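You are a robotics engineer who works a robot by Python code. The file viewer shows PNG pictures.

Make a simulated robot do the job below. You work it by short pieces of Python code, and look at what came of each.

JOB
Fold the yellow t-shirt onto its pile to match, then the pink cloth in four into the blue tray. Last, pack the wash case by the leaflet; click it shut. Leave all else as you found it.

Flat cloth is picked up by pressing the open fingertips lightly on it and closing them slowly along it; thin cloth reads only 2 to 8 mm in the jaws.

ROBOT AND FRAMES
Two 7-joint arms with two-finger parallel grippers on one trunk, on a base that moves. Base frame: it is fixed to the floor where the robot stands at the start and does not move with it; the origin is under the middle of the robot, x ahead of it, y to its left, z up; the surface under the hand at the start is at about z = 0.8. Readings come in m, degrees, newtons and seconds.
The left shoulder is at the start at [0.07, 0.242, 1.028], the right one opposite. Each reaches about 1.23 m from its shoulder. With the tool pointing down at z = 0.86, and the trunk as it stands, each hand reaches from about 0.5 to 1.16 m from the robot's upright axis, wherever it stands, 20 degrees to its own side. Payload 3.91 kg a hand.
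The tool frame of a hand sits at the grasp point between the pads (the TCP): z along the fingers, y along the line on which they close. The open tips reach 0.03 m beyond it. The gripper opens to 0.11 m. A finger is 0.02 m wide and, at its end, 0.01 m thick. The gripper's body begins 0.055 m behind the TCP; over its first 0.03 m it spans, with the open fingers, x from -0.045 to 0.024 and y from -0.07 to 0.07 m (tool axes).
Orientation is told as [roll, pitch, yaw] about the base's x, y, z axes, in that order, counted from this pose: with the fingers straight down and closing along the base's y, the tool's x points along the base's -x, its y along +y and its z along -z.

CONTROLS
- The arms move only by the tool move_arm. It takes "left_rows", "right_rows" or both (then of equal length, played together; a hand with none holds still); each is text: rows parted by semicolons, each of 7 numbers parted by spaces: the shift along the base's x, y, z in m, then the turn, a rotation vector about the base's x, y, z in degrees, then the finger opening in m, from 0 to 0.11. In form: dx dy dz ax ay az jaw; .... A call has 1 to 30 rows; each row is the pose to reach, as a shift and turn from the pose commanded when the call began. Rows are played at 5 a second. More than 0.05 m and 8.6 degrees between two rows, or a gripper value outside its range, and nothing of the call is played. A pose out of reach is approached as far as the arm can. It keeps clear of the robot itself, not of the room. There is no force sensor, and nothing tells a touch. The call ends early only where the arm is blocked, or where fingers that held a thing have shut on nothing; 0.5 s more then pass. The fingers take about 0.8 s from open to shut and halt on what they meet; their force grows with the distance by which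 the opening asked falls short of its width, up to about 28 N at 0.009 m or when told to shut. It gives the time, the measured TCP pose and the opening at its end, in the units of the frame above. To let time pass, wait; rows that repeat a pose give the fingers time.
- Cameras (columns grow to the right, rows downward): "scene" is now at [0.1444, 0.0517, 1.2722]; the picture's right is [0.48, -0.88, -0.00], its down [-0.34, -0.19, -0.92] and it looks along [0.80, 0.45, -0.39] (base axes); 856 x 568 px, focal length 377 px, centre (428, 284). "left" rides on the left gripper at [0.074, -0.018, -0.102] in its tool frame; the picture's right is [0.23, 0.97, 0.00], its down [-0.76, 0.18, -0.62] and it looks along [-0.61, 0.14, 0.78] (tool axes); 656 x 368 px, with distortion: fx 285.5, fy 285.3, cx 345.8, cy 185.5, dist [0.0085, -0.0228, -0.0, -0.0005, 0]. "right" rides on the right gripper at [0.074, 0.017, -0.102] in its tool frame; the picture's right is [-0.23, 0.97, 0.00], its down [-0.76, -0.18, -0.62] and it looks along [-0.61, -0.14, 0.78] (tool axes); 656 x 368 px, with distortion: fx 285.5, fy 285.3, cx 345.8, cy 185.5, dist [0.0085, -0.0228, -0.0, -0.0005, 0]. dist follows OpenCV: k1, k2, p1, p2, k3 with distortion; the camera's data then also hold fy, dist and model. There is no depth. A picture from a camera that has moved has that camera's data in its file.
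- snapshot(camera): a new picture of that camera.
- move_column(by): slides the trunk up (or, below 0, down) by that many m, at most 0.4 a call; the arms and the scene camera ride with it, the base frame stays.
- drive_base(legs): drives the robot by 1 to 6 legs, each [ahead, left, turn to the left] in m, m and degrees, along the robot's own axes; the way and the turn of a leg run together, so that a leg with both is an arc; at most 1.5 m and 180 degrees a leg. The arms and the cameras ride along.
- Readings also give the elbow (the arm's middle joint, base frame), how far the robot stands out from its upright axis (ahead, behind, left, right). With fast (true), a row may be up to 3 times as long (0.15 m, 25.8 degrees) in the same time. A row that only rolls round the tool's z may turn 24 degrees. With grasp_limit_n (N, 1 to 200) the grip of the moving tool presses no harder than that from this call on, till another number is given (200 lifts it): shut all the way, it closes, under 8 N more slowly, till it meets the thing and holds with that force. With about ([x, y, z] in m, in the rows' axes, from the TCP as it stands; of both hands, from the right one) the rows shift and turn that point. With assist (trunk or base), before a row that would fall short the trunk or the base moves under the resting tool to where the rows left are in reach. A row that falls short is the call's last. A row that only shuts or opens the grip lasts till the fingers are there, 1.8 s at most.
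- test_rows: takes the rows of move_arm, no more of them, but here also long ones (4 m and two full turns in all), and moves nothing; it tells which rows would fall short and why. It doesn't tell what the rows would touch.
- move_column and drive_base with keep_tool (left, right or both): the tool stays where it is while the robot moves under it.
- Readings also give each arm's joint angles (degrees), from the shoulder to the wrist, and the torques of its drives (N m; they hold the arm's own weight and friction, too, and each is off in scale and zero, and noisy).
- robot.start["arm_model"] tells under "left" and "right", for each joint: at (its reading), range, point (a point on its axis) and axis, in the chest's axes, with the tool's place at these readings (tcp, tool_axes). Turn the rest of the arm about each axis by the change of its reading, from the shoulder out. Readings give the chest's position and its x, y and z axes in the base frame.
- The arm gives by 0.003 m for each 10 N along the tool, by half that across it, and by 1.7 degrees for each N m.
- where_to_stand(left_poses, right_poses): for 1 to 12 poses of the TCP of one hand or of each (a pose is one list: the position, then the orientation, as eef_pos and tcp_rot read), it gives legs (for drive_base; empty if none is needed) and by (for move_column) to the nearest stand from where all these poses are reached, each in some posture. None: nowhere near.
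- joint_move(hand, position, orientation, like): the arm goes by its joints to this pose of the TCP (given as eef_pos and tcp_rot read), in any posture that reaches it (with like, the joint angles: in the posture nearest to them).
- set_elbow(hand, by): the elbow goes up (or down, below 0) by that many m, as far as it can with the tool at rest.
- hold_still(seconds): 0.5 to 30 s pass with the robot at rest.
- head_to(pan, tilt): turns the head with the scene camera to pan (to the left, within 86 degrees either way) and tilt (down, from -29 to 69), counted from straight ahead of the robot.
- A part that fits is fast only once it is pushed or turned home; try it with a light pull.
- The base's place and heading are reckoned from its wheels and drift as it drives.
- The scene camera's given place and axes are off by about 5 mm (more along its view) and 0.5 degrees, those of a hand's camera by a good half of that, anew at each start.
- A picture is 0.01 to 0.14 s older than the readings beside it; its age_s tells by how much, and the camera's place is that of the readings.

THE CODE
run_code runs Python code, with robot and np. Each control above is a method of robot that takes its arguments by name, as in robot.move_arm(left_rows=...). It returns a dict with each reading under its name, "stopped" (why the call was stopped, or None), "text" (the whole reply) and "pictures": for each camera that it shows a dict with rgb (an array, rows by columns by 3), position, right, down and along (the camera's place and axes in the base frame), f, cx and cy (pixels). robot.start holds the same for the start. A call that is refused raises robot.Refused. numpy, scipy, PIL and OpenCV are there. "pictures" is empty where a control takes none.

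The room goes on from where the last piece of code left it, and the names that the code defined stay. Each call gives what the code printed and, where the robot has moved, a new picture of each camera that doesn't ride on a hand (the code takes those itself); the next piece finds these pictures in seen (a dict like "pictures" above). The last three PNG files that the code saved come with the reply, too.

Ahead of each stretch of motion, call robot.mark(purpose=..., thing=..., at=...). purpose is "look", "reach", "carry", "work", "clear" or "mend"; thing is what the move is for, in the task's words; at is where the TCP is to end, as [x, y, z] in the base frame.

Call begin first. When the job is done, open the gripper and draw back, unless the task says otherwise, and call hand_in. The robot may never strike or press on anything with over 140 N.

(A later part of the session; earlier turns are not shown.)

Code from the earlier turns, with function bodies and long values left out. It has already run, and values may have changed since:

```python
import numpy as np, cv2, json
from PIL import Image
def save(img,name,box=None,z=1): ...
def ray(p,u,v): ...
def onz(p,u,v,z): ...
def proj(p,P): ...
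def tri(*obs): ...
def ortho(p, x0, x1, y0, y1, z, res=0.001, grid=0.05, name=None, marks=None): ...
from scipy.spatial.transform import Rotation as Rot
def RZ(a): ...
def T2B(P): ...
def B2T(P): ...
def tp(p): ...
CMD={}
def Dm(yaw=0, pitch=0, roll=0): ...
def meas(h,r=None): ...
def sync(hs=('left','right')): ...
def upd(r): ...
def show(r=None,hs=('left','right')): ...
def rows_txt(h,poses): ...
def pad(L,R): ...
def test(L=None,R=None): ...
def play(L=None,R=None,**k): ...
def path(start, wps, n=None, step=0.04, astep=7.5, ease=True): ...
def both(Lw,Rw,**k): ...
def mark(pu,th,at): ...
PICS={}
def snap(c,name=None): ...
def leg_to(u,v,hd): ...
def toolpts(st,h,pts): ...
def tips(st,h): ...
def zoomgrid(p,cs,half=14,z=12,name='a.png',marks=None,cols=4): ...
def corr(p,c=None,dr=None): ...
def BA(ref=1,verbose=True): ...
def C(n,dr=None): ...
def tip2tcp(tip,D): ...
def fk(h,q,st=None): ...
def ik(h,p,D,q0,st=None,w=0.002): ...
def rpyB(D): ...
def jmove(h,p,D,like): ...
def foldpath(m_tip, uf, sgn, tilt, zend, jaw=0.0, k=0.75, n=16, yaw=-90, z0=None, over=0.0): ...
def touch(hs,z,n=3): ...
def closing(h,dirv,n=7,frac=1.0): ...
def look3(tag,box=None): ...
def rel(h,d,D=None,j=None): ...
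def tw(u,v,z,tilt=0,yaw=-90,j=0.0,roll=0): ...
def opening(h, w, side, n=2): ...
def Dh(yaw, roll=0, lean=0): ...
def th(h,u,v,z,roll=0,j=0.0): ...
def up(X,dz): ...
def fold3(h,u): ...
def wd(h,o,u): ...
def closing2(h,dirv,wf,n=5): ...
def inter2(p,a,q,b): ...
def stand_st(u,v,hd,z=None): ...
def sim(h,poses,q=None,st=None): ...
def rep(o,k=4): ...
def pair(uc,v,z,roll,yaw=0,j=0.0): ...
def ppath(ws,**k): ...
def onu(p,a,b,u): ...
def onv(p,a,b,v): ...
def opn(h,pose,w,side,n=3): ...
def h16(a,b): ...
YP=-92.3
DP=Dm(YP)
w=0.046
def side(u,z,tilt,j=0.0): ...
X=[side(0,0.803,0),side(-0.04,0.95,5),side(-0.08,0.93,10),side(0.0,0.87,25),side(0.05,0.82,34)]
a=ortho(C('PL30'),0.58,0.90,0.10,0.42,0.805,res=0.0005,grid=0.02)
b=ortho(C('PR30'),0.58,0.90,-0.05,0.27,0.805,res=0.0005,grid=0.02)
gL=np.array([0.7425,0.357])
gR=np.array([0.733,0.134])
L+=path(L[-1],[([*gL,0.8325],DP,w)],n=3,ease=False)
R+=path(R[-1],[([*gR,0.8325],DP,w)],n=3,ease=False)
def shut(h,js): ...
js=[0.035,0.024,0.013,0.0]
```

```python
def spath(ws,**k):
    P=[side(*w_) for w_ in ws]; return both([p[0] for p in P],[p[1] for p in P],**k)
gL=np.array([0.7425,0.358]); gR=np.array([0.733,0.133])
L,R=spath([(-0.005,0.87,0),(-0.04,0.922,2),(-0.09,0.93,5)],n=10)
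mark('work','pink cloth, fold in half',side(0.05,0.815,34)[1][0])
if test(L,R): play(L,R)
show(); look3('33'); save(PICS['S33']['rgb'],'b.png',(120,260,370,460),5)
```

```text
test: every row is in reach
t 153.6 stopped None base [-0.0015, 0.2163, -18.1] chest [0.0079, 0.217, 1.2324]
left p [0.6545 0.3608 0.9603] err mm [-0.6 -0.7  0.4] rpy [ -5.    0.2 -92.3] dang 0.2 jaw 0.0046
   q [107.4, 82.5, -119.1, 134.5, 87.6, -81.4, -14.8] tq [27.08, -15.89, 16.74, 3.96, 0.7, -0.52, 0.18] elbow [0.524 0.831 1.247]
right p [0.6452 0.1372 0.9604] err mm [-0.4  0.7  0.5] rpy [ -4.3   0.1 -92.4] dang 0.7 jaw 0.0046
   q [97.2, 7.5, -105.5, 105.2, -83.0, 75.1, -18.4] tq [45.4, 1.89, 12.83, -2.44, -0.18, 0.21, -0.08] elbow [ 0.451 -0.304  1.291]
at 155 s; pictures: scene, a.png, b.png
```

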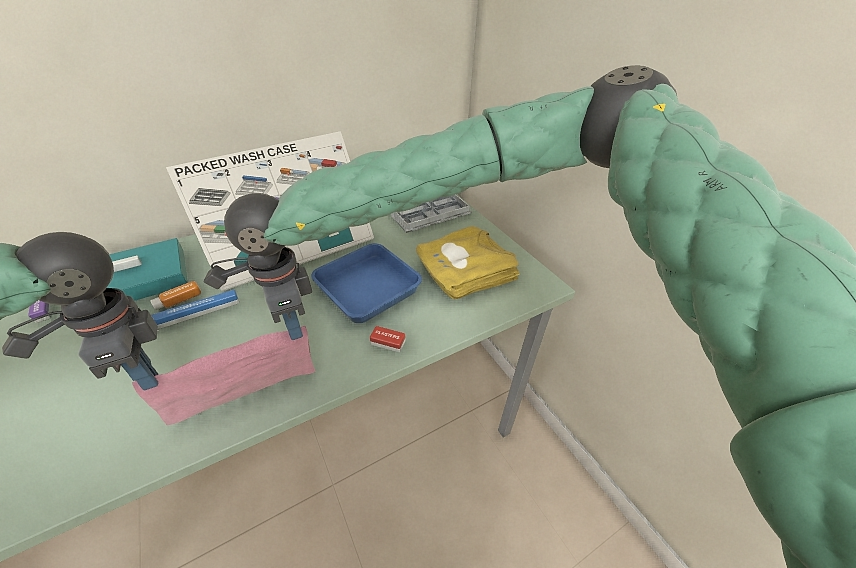

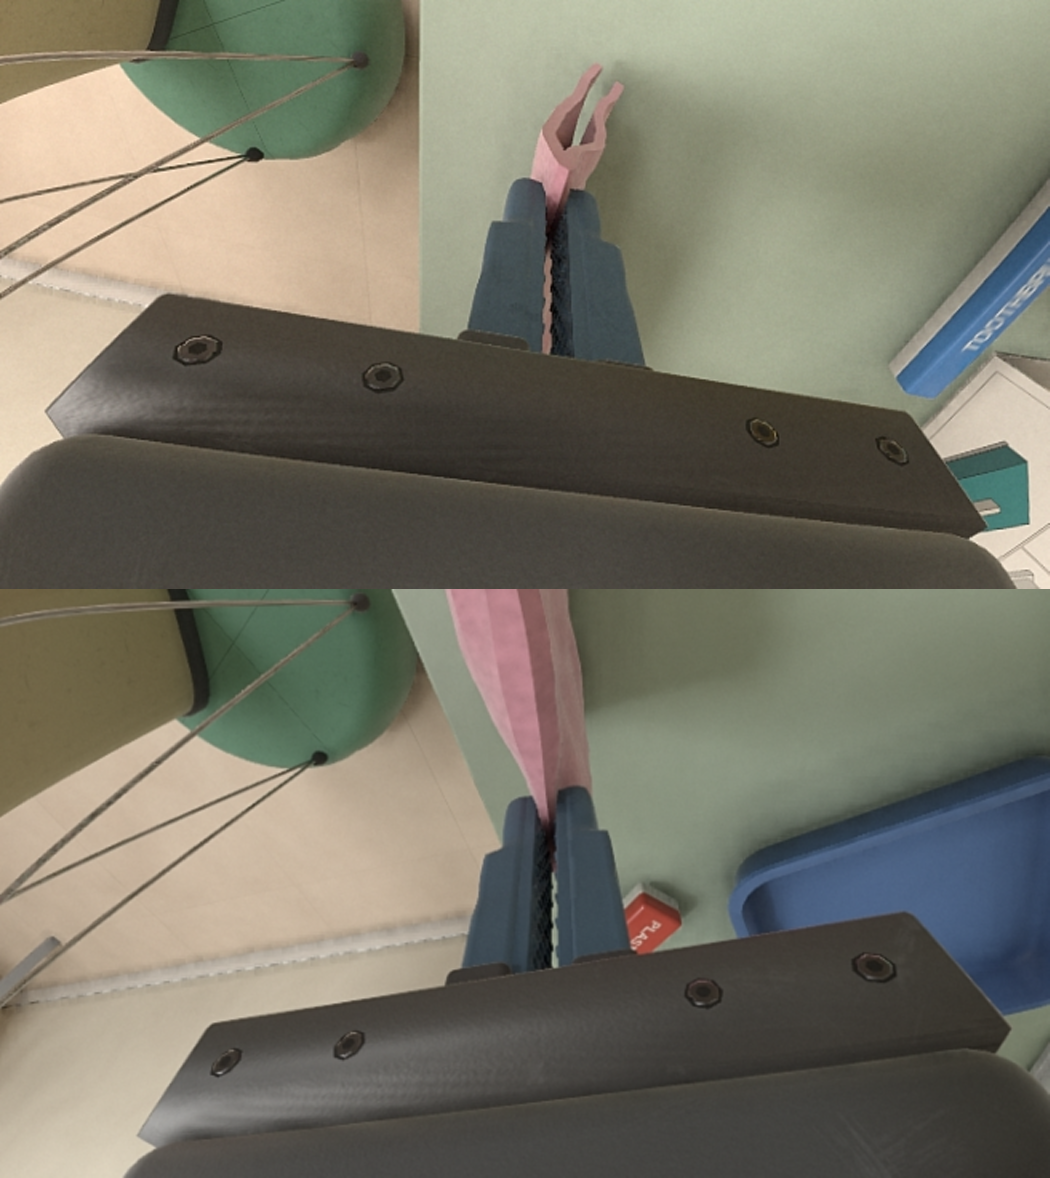

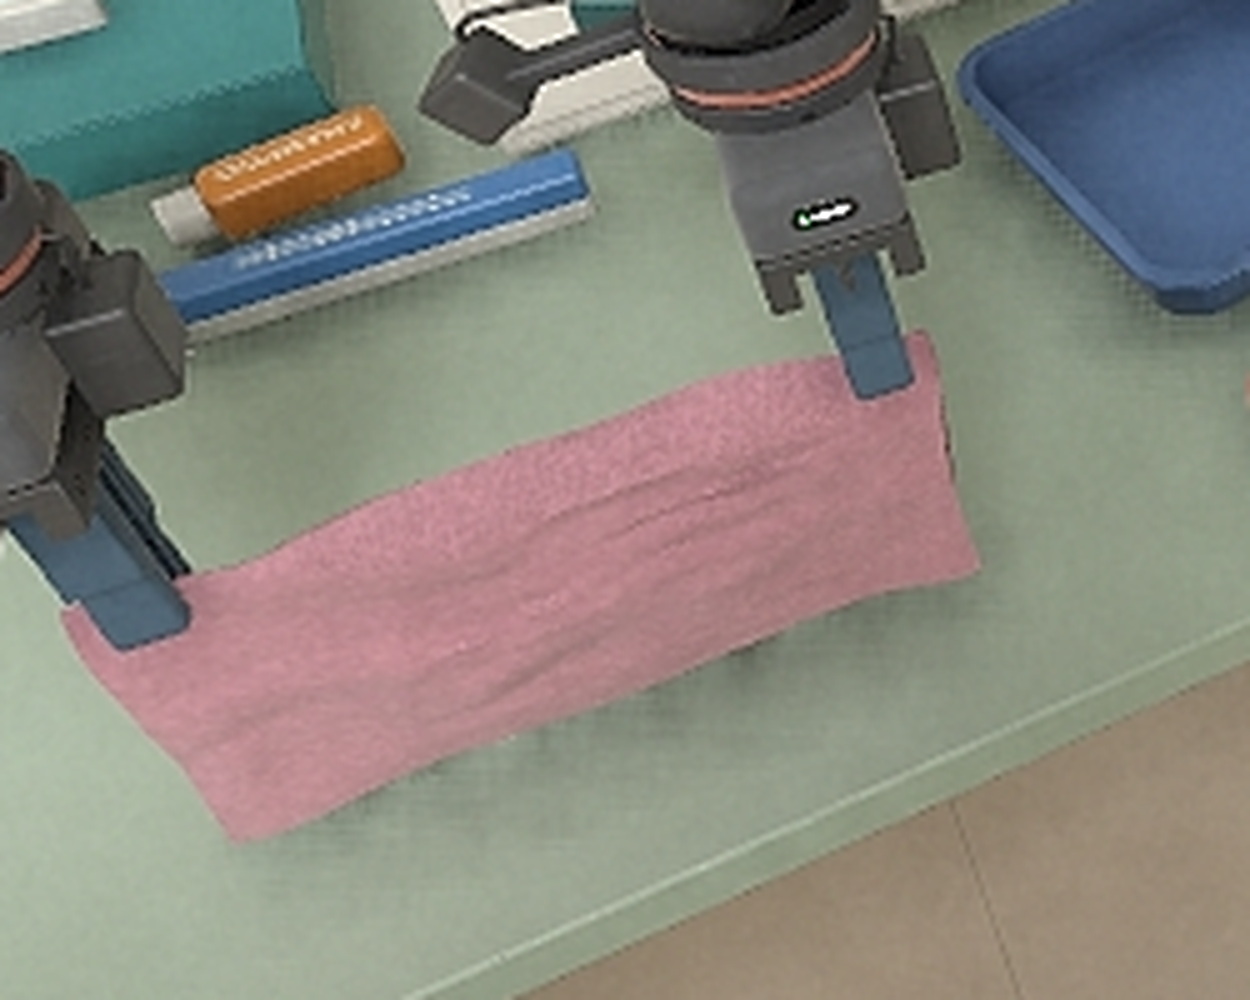

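```python
L,R=spath([(-0.072,0.908,9),(-0.035,0.888,16),(0.005,0.853,25),(0.040,0.824,33),(0.056,0.815,36)],n=14)
if test(L,R): play(L,R)
show(); look3('34'); save(PICS['S34']['rgb'],'b.png',(120,260,370,460),5)
ortho(C('S34'),0.60,0.90,0.06,0.44,0.808,res=0.0005,grid=0.02,name='c.png');
```

```text
test: every row is in reach
t 159.8 stopped None base [-0.0015, 0.2162, -18.1] chest [0.0117, 0.2178, 1.2325]
left p [0.816  0.355  0.8389] err mm [-0.2 -0.1 -0.4] rpy [-35.9   0.  -92.2] dang 0.1 jaw 0.0046
   q [94.8, 63.5, -121.8, 95.4, 118.0, -85.0, -43.0] tq [52.55, -3.44, 19.15, -0.4, 0.54, -1.08, -0.19] elbow [0.646 0.703 1.236]
right p [0.8069 0.1308 0.8388] err mm [ 0.3  0.8 -0.5] rpy [-35.4   0.  -92.6] dang 0.7 jaw 0.0046
   q [82.0, -10.5, -106.8, 53.5, -64.8, 99.7, -50.3] tq [50.41, 0.82, 12.33, 1.05, 0.22, 0.32, 0.14] elbow [ 0.508 -0.144  1.149]
at 161 s; pictures: scene, a.png, b.png, c.png
```

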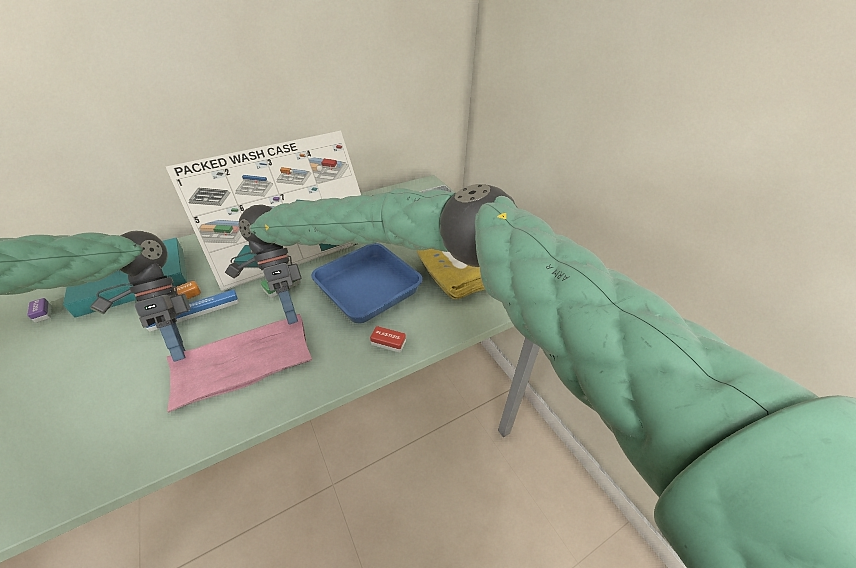

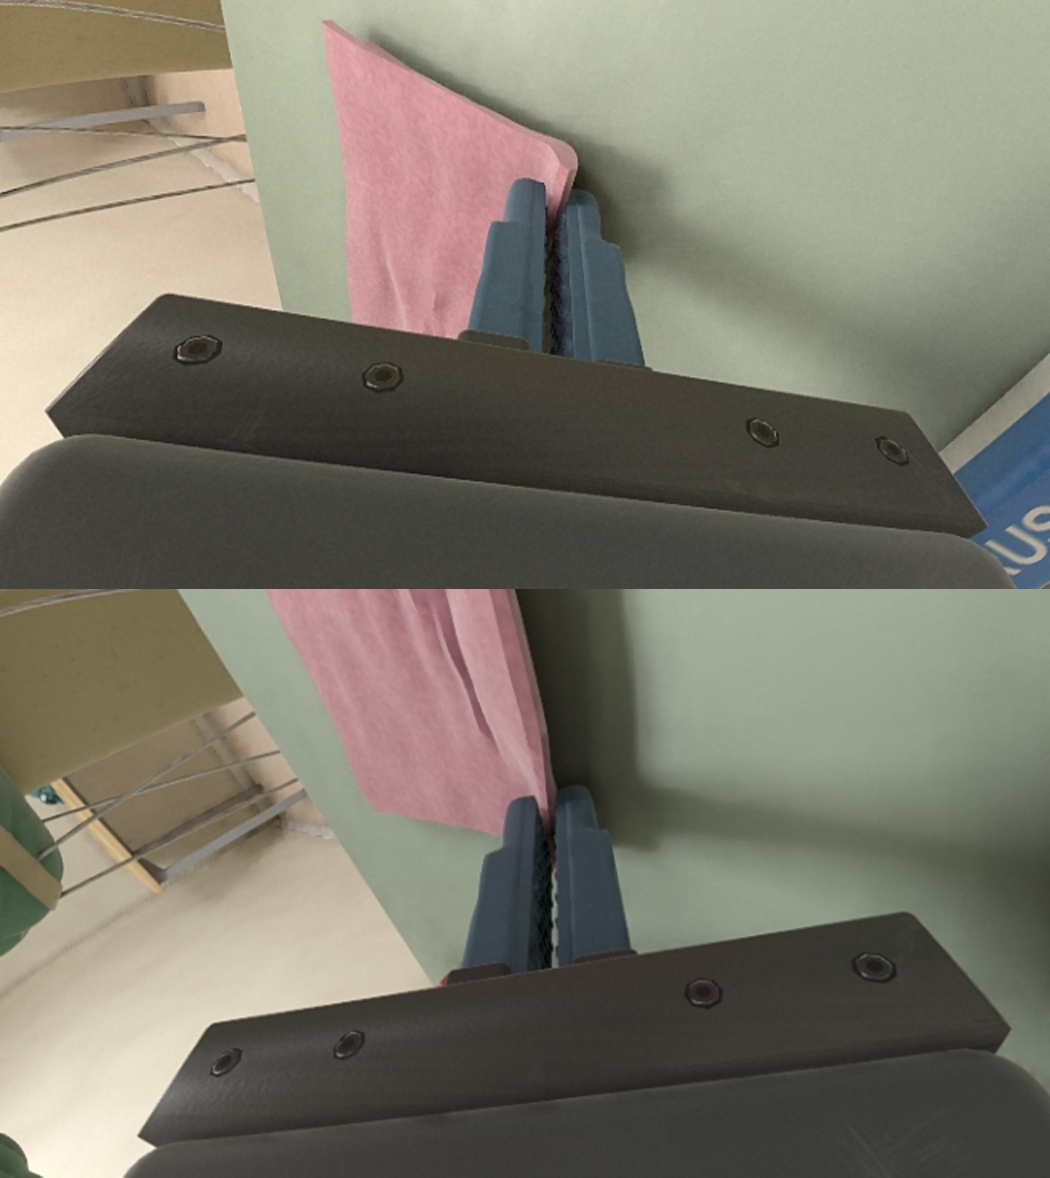

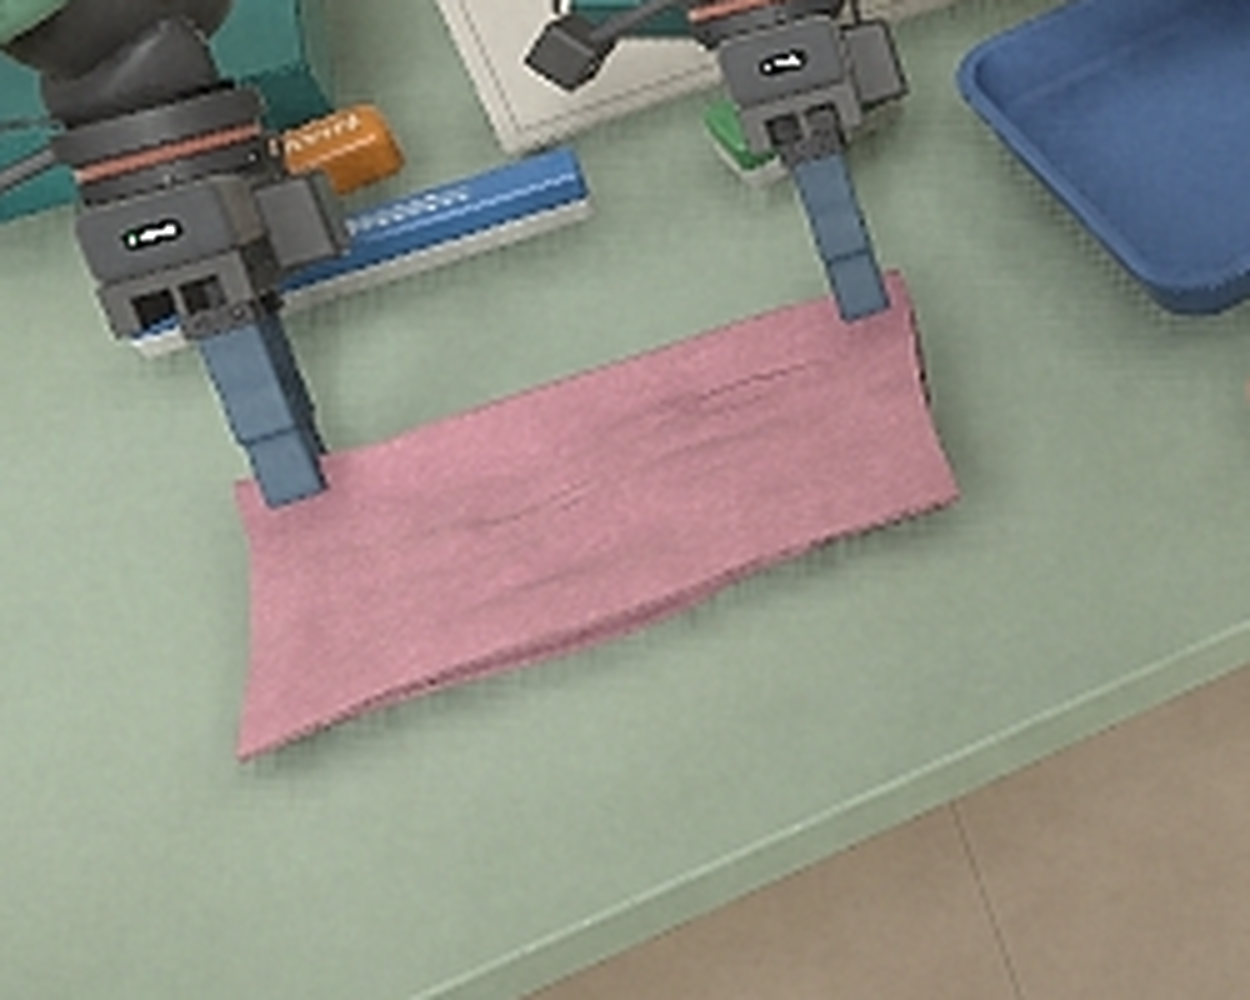

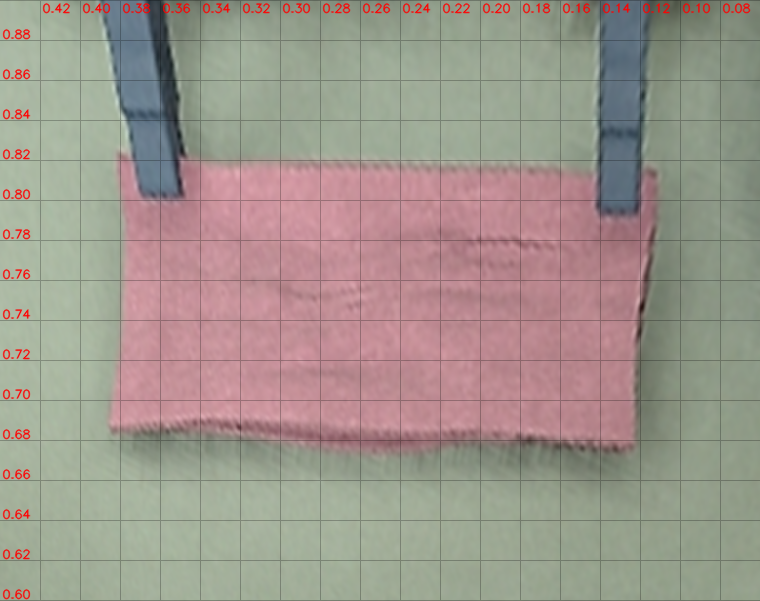

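```python
SP2=0.093; LE=8
def pair2(uc,v,z,roll,yaw=0,j=0.0,sp=None):
    out=[]; sp=sp or SP2
    for h,sg in(('left',1),('right',-1)):
        D=Rot.from_euler('z',yaw,degrees=True)*(Dh(-180,roll,LE) if h=='left' else Dh(0,roll,-LE))
        tip=np.array([uc,v,z])+RZ(np.radians(yaw))@np.array([sg*sp/2,0,0]); out.append((tip2tcp(tip,D),D,j))
    return out
def ppath2(ws,**k): 
    P=[pair2(*w_) for w_ in ws]; return both([p[0] for p in P],[p[1] for p in P],**k)
w=0.05
Lo=opening('left',0.035,1,2); Ro=opening('right',0.035,1,2)
P=pair2(0.7465,0.249,0.845,0,-2,w)
L=path(Lo[-1],[(Lo[-1][0]+[0.028,0,0.022],Lo[-1][1],0.035),([0.825,0.345,0.905],Dm(-125,16),w),([0.815,0.31,0.90],Dh(-175,0,9),w),P[0]],n=18)
R=path(Ro[-1],[(Ro[-1][0]+[0.028,0,0.022],Ro[-1][1],0.035),([0.775,0.14,0.905],Dm(-62,12),w),([0.685,0.185,0.90],Dh(-8,0,-9),w),P[1]],n=18)
L,R=pad(L,R)
X=[pair2(0.7465,0.249,0.808,0,-2),pair2(0.76,0.2,0.96,0,0),pair2(0.84,-0.13,0.96,5,11),pair2(0.835,-0.09,0.9,10,11),pair2(0.822,-0.01,0.825,20,11)]
rep(sim('right',R+[x[1] for x in X]),6)
if test(Lo+L+[x[0] for x in X],Ro+R+[x[1] for x in X]):
    mark('clear','pink cloth',Ro[-1][0]); play(Lo,Ro); mark('reach','pink cloth, middle of the strip',X[0][1][0]); play(L,R)
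show(); look3('35')
a=ortho(C('PL35'),0.64,0.86,0.08,0.42,0.808,res=0.0005,grid=0.02); b=ortho(C('PR35'),0.64,0.86,0.08,0.42,0.808,res=0.0005,grid=0.02); c=ortho(C('S35'),0.64,0.86,0.08,0.42,0.808,res=0.0005,grid=0.02)
Image.fromarray(np.vstack([np.hstack([a,b]),np.hstack([c,c*0])])).save('c.png')
```

```text
[  83.  -11. -106.   52.  -64.  102.  -51.] 0.0 [ 0.516 -0.138  1.157]
   [  88.   -4. -104.   72.  -74.   89.  -62.] 0.0 [ 0.503 -0.206  1.206]
   [  92.    3. -106.   97.  -93.   76.  -84.] 0.0 [ 0.48  -0.263  1.237]
   [  91.   -3. -108.   98. -100.   70.  -99.] 0.0 [ 0.499 -0.219  1.23 ]
   [  92.    9. -114.   93. -109.   76. -128.] 0.0 [ 0.451 -0.318  1.238]
   [  92.    9. -114.   93. -109.   76. -128.] 0.0 [ 0.451 -0.318  1.238]
test: every row is in reach
t 166.0 stopped None base [-0.0015, 0.2162, -18.1] chest [0.0103, 0.2176, 1.2354]
left p [0.7967 0.2468 0.8739] err mm [-0.4 -0.4 -0.8] rpy [ -0.3  -7.9 178.2] dang 0.4 jaw 0.0505
   q [96.3, 61.5, -116.6, 110.5, 92.6, -71.8, -108.9] tq [52.76, -5.6, 21.21, 0.8, 0.65, -0.09, -0.04] elbow [0.657 0.685 1.251]
right p [0.696  0.2507 0.8743] err mm [ 0.1 -0.  -0.4] rpy [ 0.5 -7.7 -2.5] dang 0.7 jaw 0.0483
   q [90.6, -5.0, -108.5, 96.0, -99.9, 69.3, -99.7] tq [44.36, 3.9, 15.19, 2.63, -0.18, -0.09, 0.01] elbow [ 0.5   -0.197  1.23 ]
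at 166 s; pictures: scene, a.png, c.png
```

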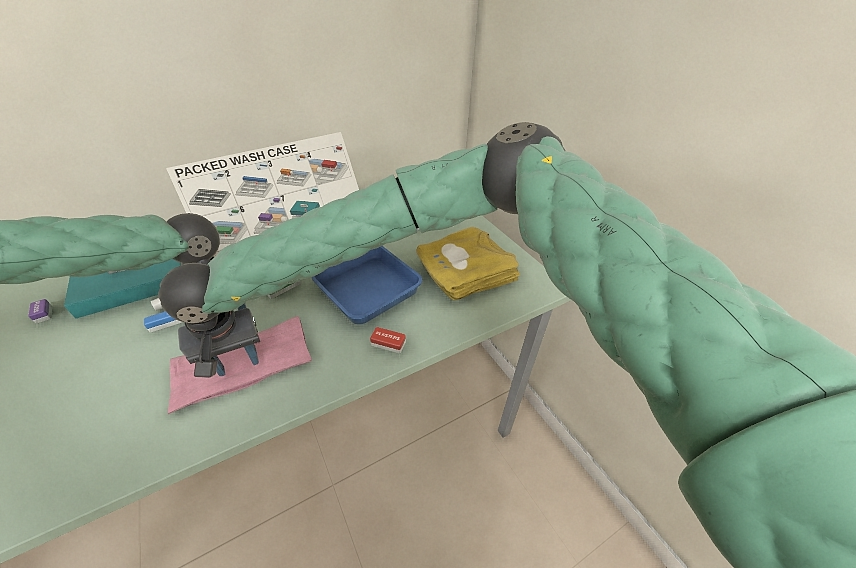

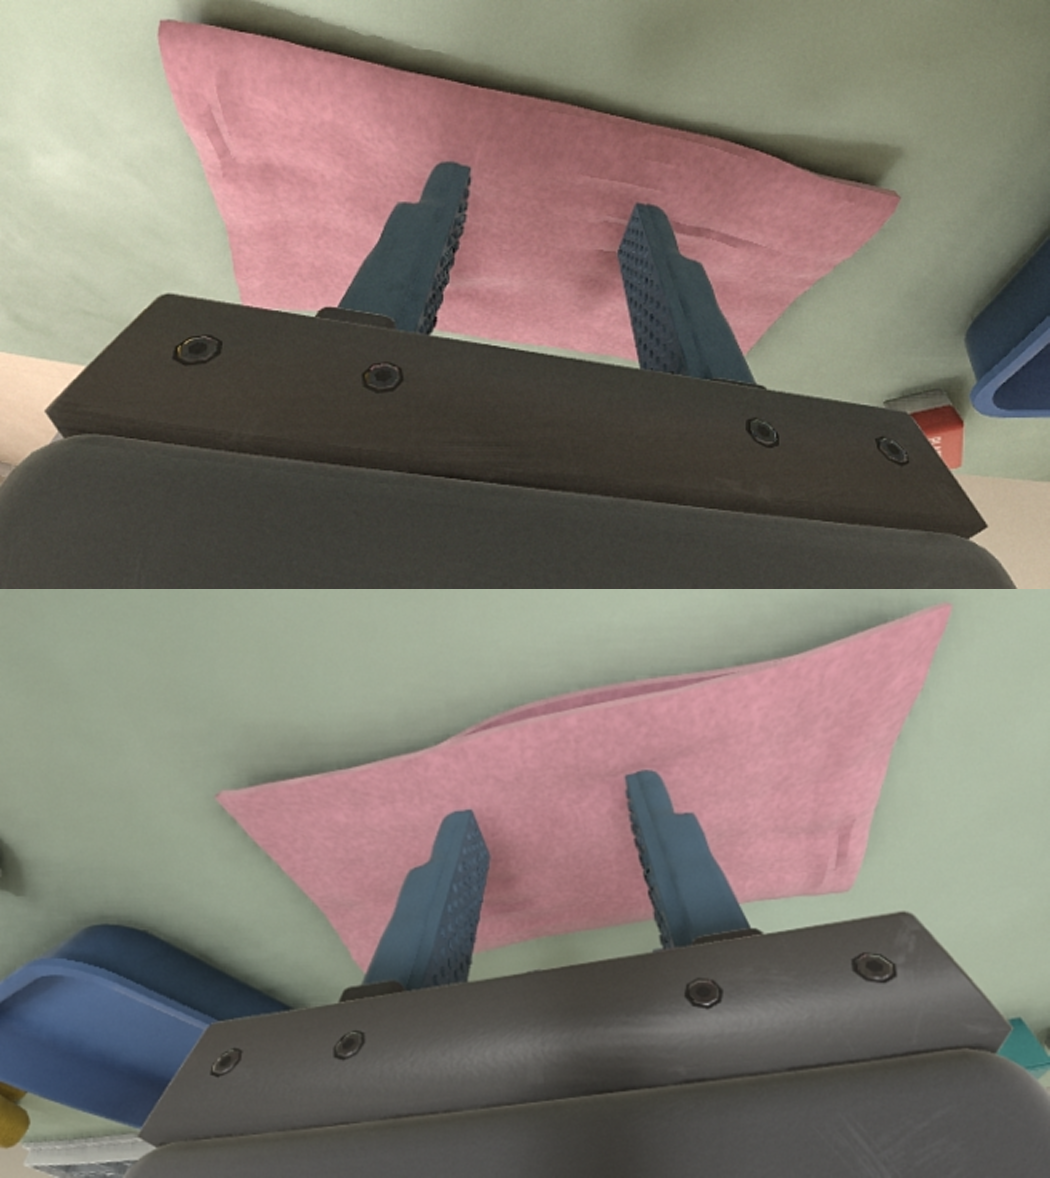

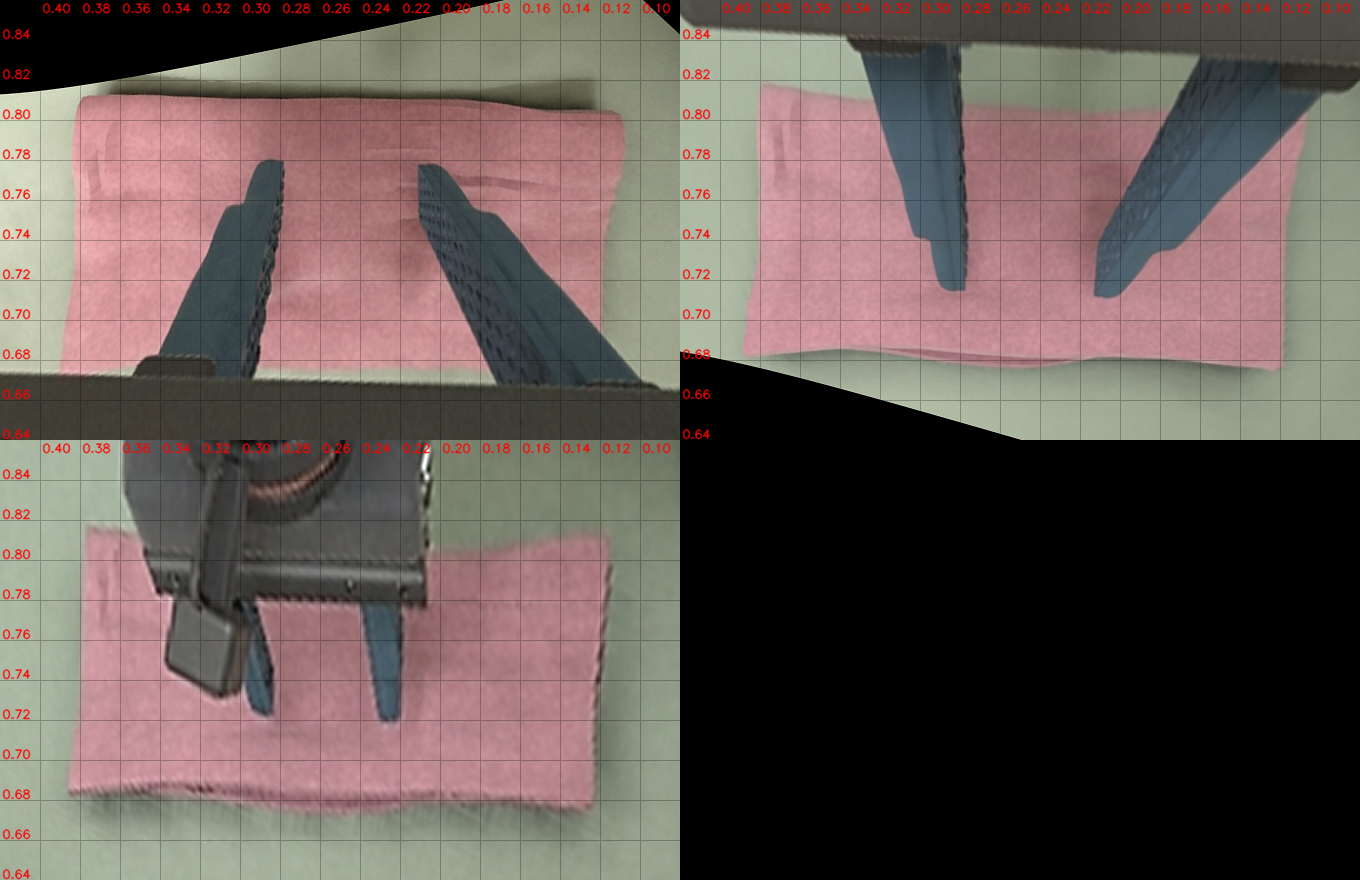

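```python
L,R=ppath2([(0.745,0.2493,0.818,0,-3.5,w)],n=2)
P=pair2(0.745,0.2493,0.8065,0,-3.5,w)
L+=path(L[-1],[P[0]],n=3,ease=False); R+=path(R[-1],[P[1]],n=3,ease=False)
play(L,R); show()
e=[meas(h)[0][2]-CMD[h][0][2] for h in('left','right')]
if min(e)>0.0003 and max(e)<0.004:
    mark('work','pink cloth, pinch middle of the strip',CMD['right'][0])
    js=[0.038,0.027,0.016,0.0]; play(shut('left',js),shut('right',js)); show()
look3('36')
```

```text
t 167.3 stopped None base [-0.0015, 0.2162, -18.1] chest [0.0093, 0.2171, 1.2357]
left p [0.7953 0.2462 0.8374] err mm [-0.3 -0.   1.2] rpy [ -0.2  -8.1 176.4] dang 0.3 jaw 0.0502
   q [93.0, 60.4, -116.8, 108.9, 90.8, -69.4, -110.7] tq [47.84, -4.37, 18.15, 1.62, 0.23, 0.01, -0.12] elbow [0.663 0.677 1.235]
right p [0.6941 0.2525 0.8377] err mm [-0.3  0.1  1.5] rpy [ 0.4 -7.8 -3.8] dang 0.5 jaw 0.0483
   q [88.3, -5.8, -110.6, 94.5, -102.2, 68.0, -97.9] tq [42.21, 0.37, 14.25, 1.79, 0.24, -0.28, -0.03] elbow [ 0.502 -0.191  1.207]
t 169.7 stopped None base [-0.0015, 0.2162, -18.1] chest [0.0088, 0.2168, 1.2355]
left p [0.7958 0.2458 0.8381] err mm [ 0.2 -0.4  1.9] rpy [  0.2  -8.2 176.4] dang 0.3 jaw 0.011
   q [92.9, 60.5, -116.5, 108.8, 91.1, -69.3, -111.1] tq [47.23, -3.2, 16.03, -1.61, -0.29, 0.12, -0.05] elbow [0.662 0.677 1.235]
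right p [0.6943 0.2528 0.8378] err mm [-0.1  0.4  1.6] rpy [ 0.3 -7.7 -4. ] dang 0.6 jaw 0.0091
   q [88.3, -6.0, -110.6, 94.3, -102.0, 68.2, -97.9] tq [41.81, -1.37, 13.0, 0.58, 0.25, 0.04, -0.02] elbow [ 0.502 -0.189  1.207]
at 170 s; pictures: scene, a.png
```

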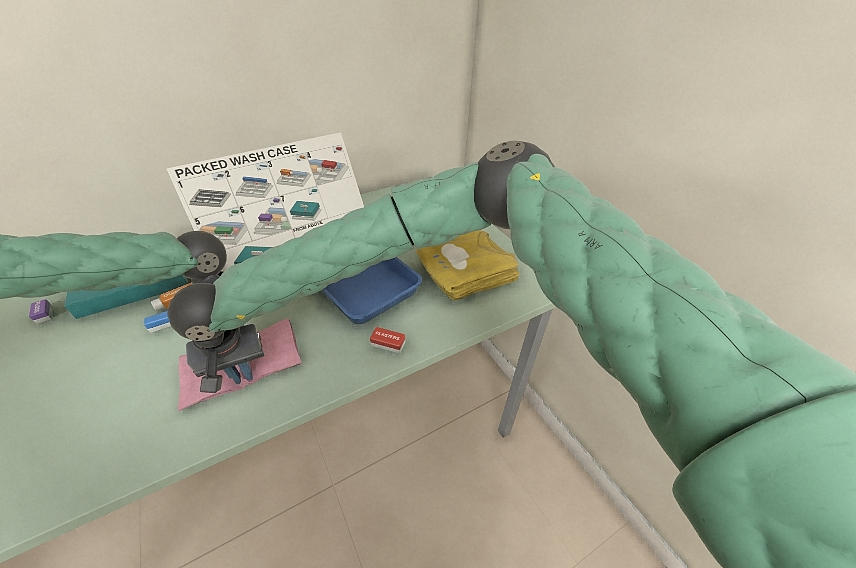

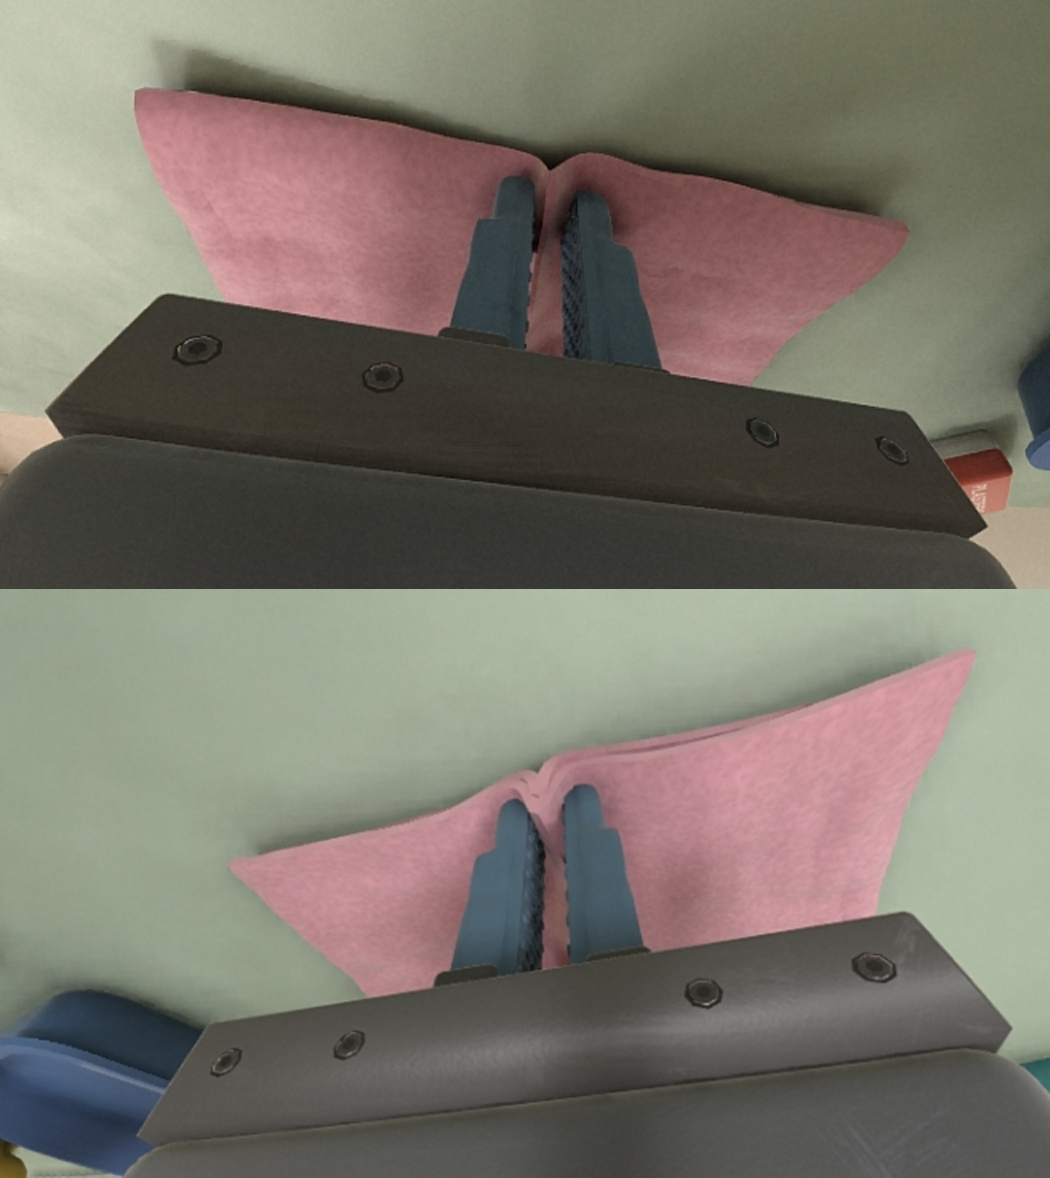

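```python
TY=12.4; TC=np.array([0.8314,-0.063])
def tr(b,z,roll,j=0.0):
    c=TC+b*np.array([-np.sin(np.radians(TY)),np.cos(np.radians(TY))]); return (c[0],c[1],z,roll,TY,j)
L,R=ppath2([(0.745,0.249,0.87,0,-3.5),(0.755,0.225,0.945,0,-2),(0.80,0.04,0.968,2,7),tr(-0.062,0.955,4),tr(-0.074,0.927,5)],n=24)
X=[pair2(*tr(-0.035,0.896,14)),pair2(*tr(0.044,0.821,30))]
rep(sim('right',R+[x[1] for x in X]),8)
mark('carry','pink cloth',X[1][1][0])
if test(L+[x[0] for x in X],R+[x[1] for x in X]): play(L,R)
show(); look3('37'); save(PICS['S37']['rgb'],'b.png',(290,180,470,340),6)
```

```text
[  89.   -6. -110.   95. -101.   69.  -99.] 0.0 [ 0.505 -0.19   1.215]
   [  97.    0. -103.   99.  -93.   74. -107.] 0.0 [ 0.484 -0.241  1.292]
   [  98.   19. -105.   96.  -92.   73. -139.] 0.0 [ 0.392 -0.39   1.297]
   [  96.   18. -111.   93. -102.   73. -141.] 0.0 [ 0.399 -0.384  1.276]
   [  93.    6. -118.   93. -114.   80. -126.] 0.0 [ 0.463 -0.292  1.25 ]
test: every row is in reach
t 175.7 stopped None base [-0.0015, 0.2162, -18.1] chest [0.0115, 0.2108, 1.2302]
left p [ 0.8956 -0.1219  0.9557] err mm [-0.7 -0.  -0.9] rpy [   5.    -8.  -168.5] dang 0.2 jaw 0.008
   q [95.4, 25.9, -107.8, 75.7, 106.9, -71.7, -96.3] tq [83.11, -2.3, 20.45, -2.34, 0.45, 0.04, 0.13] elbow [0.736 0.363 1.267]
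right p [ 0.7977 -0.1441  0.9564] err mm [ 0.5 -0.5 -0.2] rpy [-4.7 -7.9 12.8] dang 0.4 jaw 0.0087
   q [96.0, 22.7, -106.5, 91.1, -93.6, 70.9, -149.1] tq [53.88, -1.82, 18.63, -1.25, -0.16, -0.12, 0.01] elbow [ 0.365 -0.418  1.274]
at 176 s; pictures: scene, a.png, b.png
```

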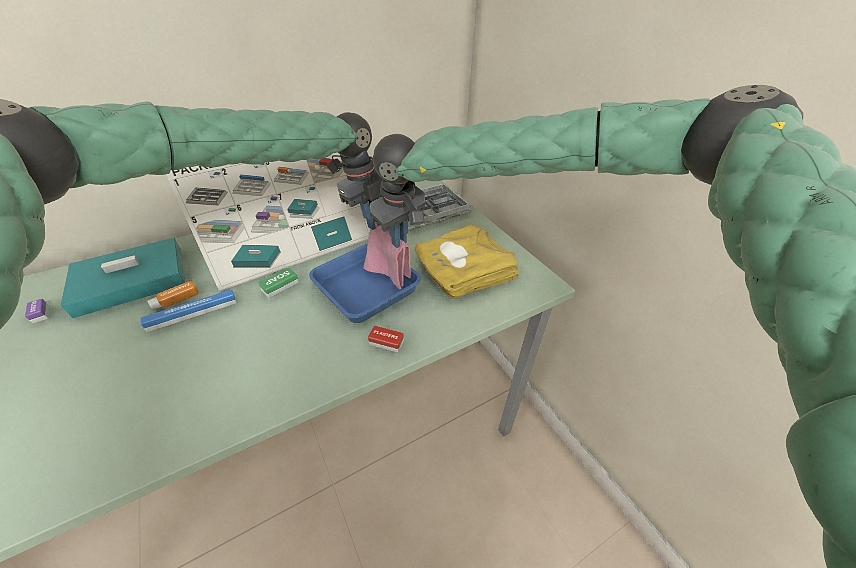

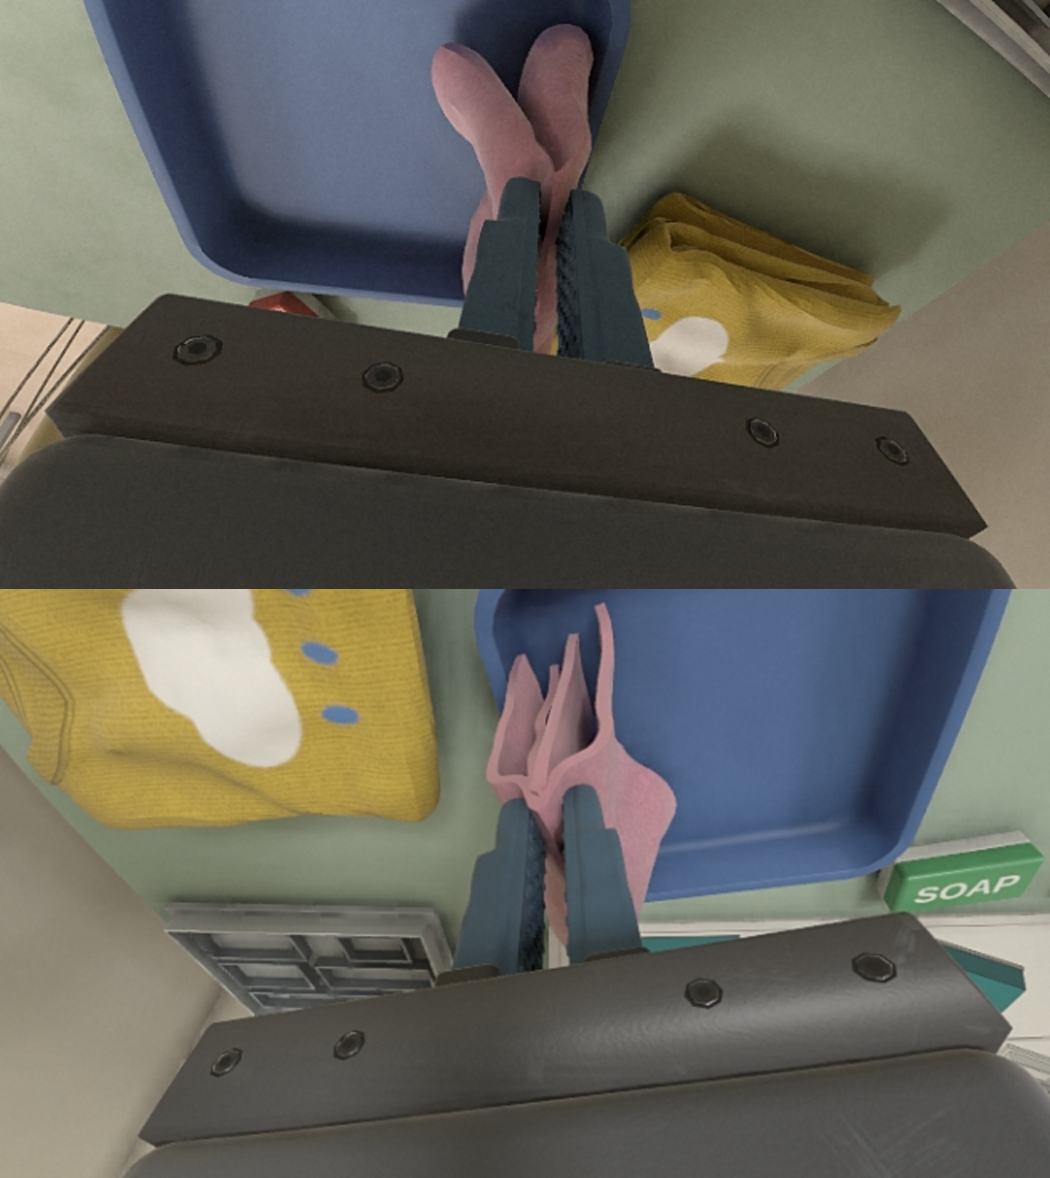

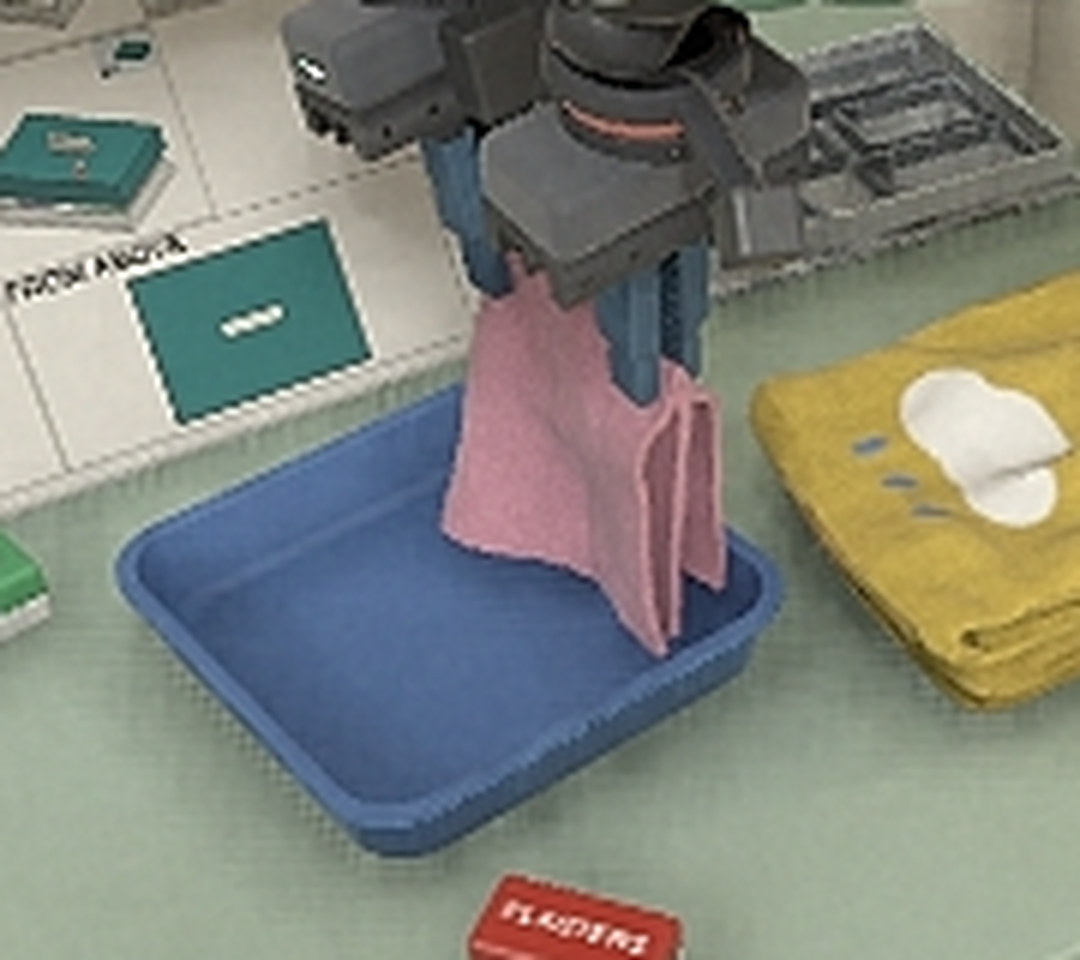

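```python
def trc(P): return (RZ(-np.radians(TY))@(np.array(P)-[*TC,0])).round(4)
def s6(a,b,x0=290,y0=180,z=6): return (x0+a/z-.5,y0+b/z-.5)
for nm,o in (('lead far',[(C('S37'),*s6(445,532)),(C('PL37'),*h16(433,62)),(C('PR37'),*h16(676,800))]),
             ('lead near',[(C('S37'),*s6(661,655)),(C('PR37'),*h16(601,605))]),
             ('trail near',[(C('S37'),*s6(719,588)),(C('PR37'),*h16(520,655))])):
    X,e=tri(*o); print(nm,trc(X),e)
```

```text
lead far [ 0.0408 -0.0239  0.8183] [0.0023, 0.0009, 0.0025]
lead near [-0.0728 -0.0513  0.8138] [0.0005, 0.0005]
trail near [-0.0617 -0.0914  0.8195] [0.0009, 0.0009]
at 176 s; pictures: none, as the robot has not moved
```

```python
L,R=ppath2([tr(-0.084,0.925,20),tr(-0.084,0.917,36)],n=6)
if test(L,R): play(L,R)
show(); look3('38'); save(PICS['S38']['rgb'],'b.png',(290,180,470,340),6)
```

```text
test: every row is in reach
t 178.4 stopped None base [-0.0015, 0.2163, -18.1] chest [0.0115, 0.2126, 1.2362]
left p [ 0.8951 -0.1162  0.9406] err mm [-0.1  0.9 -0.4] rpy [  36.    -6.4 -172.3] dang 0.3 jaw 0.0076
   q [87.3, 37.0, -100.2, 86.9, 100.4, -42.8, -100.3] tq [75.99, 0.2, 22.35, 0.41, 0.55, 0.72, -0.04] elbow [0.734 0.466 1.209]
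right p [ 0.7966 -0.1385  0.9411] err mm [0.4 0.3 0.1] rpy [-35.8  -6.7  17. ] dang 0.5 jaw 0.008
   q [101.3, 13.3, -119.2, 94.2, -113.8, 81.0, -134.3] tq [47.57, 2.48, 14.44, -2.37, -0.29, 0.61, -0.25] elbow [ 0.416 -0.351  1.324]
at 179 s; pictures: scene, a.png, b.png
```

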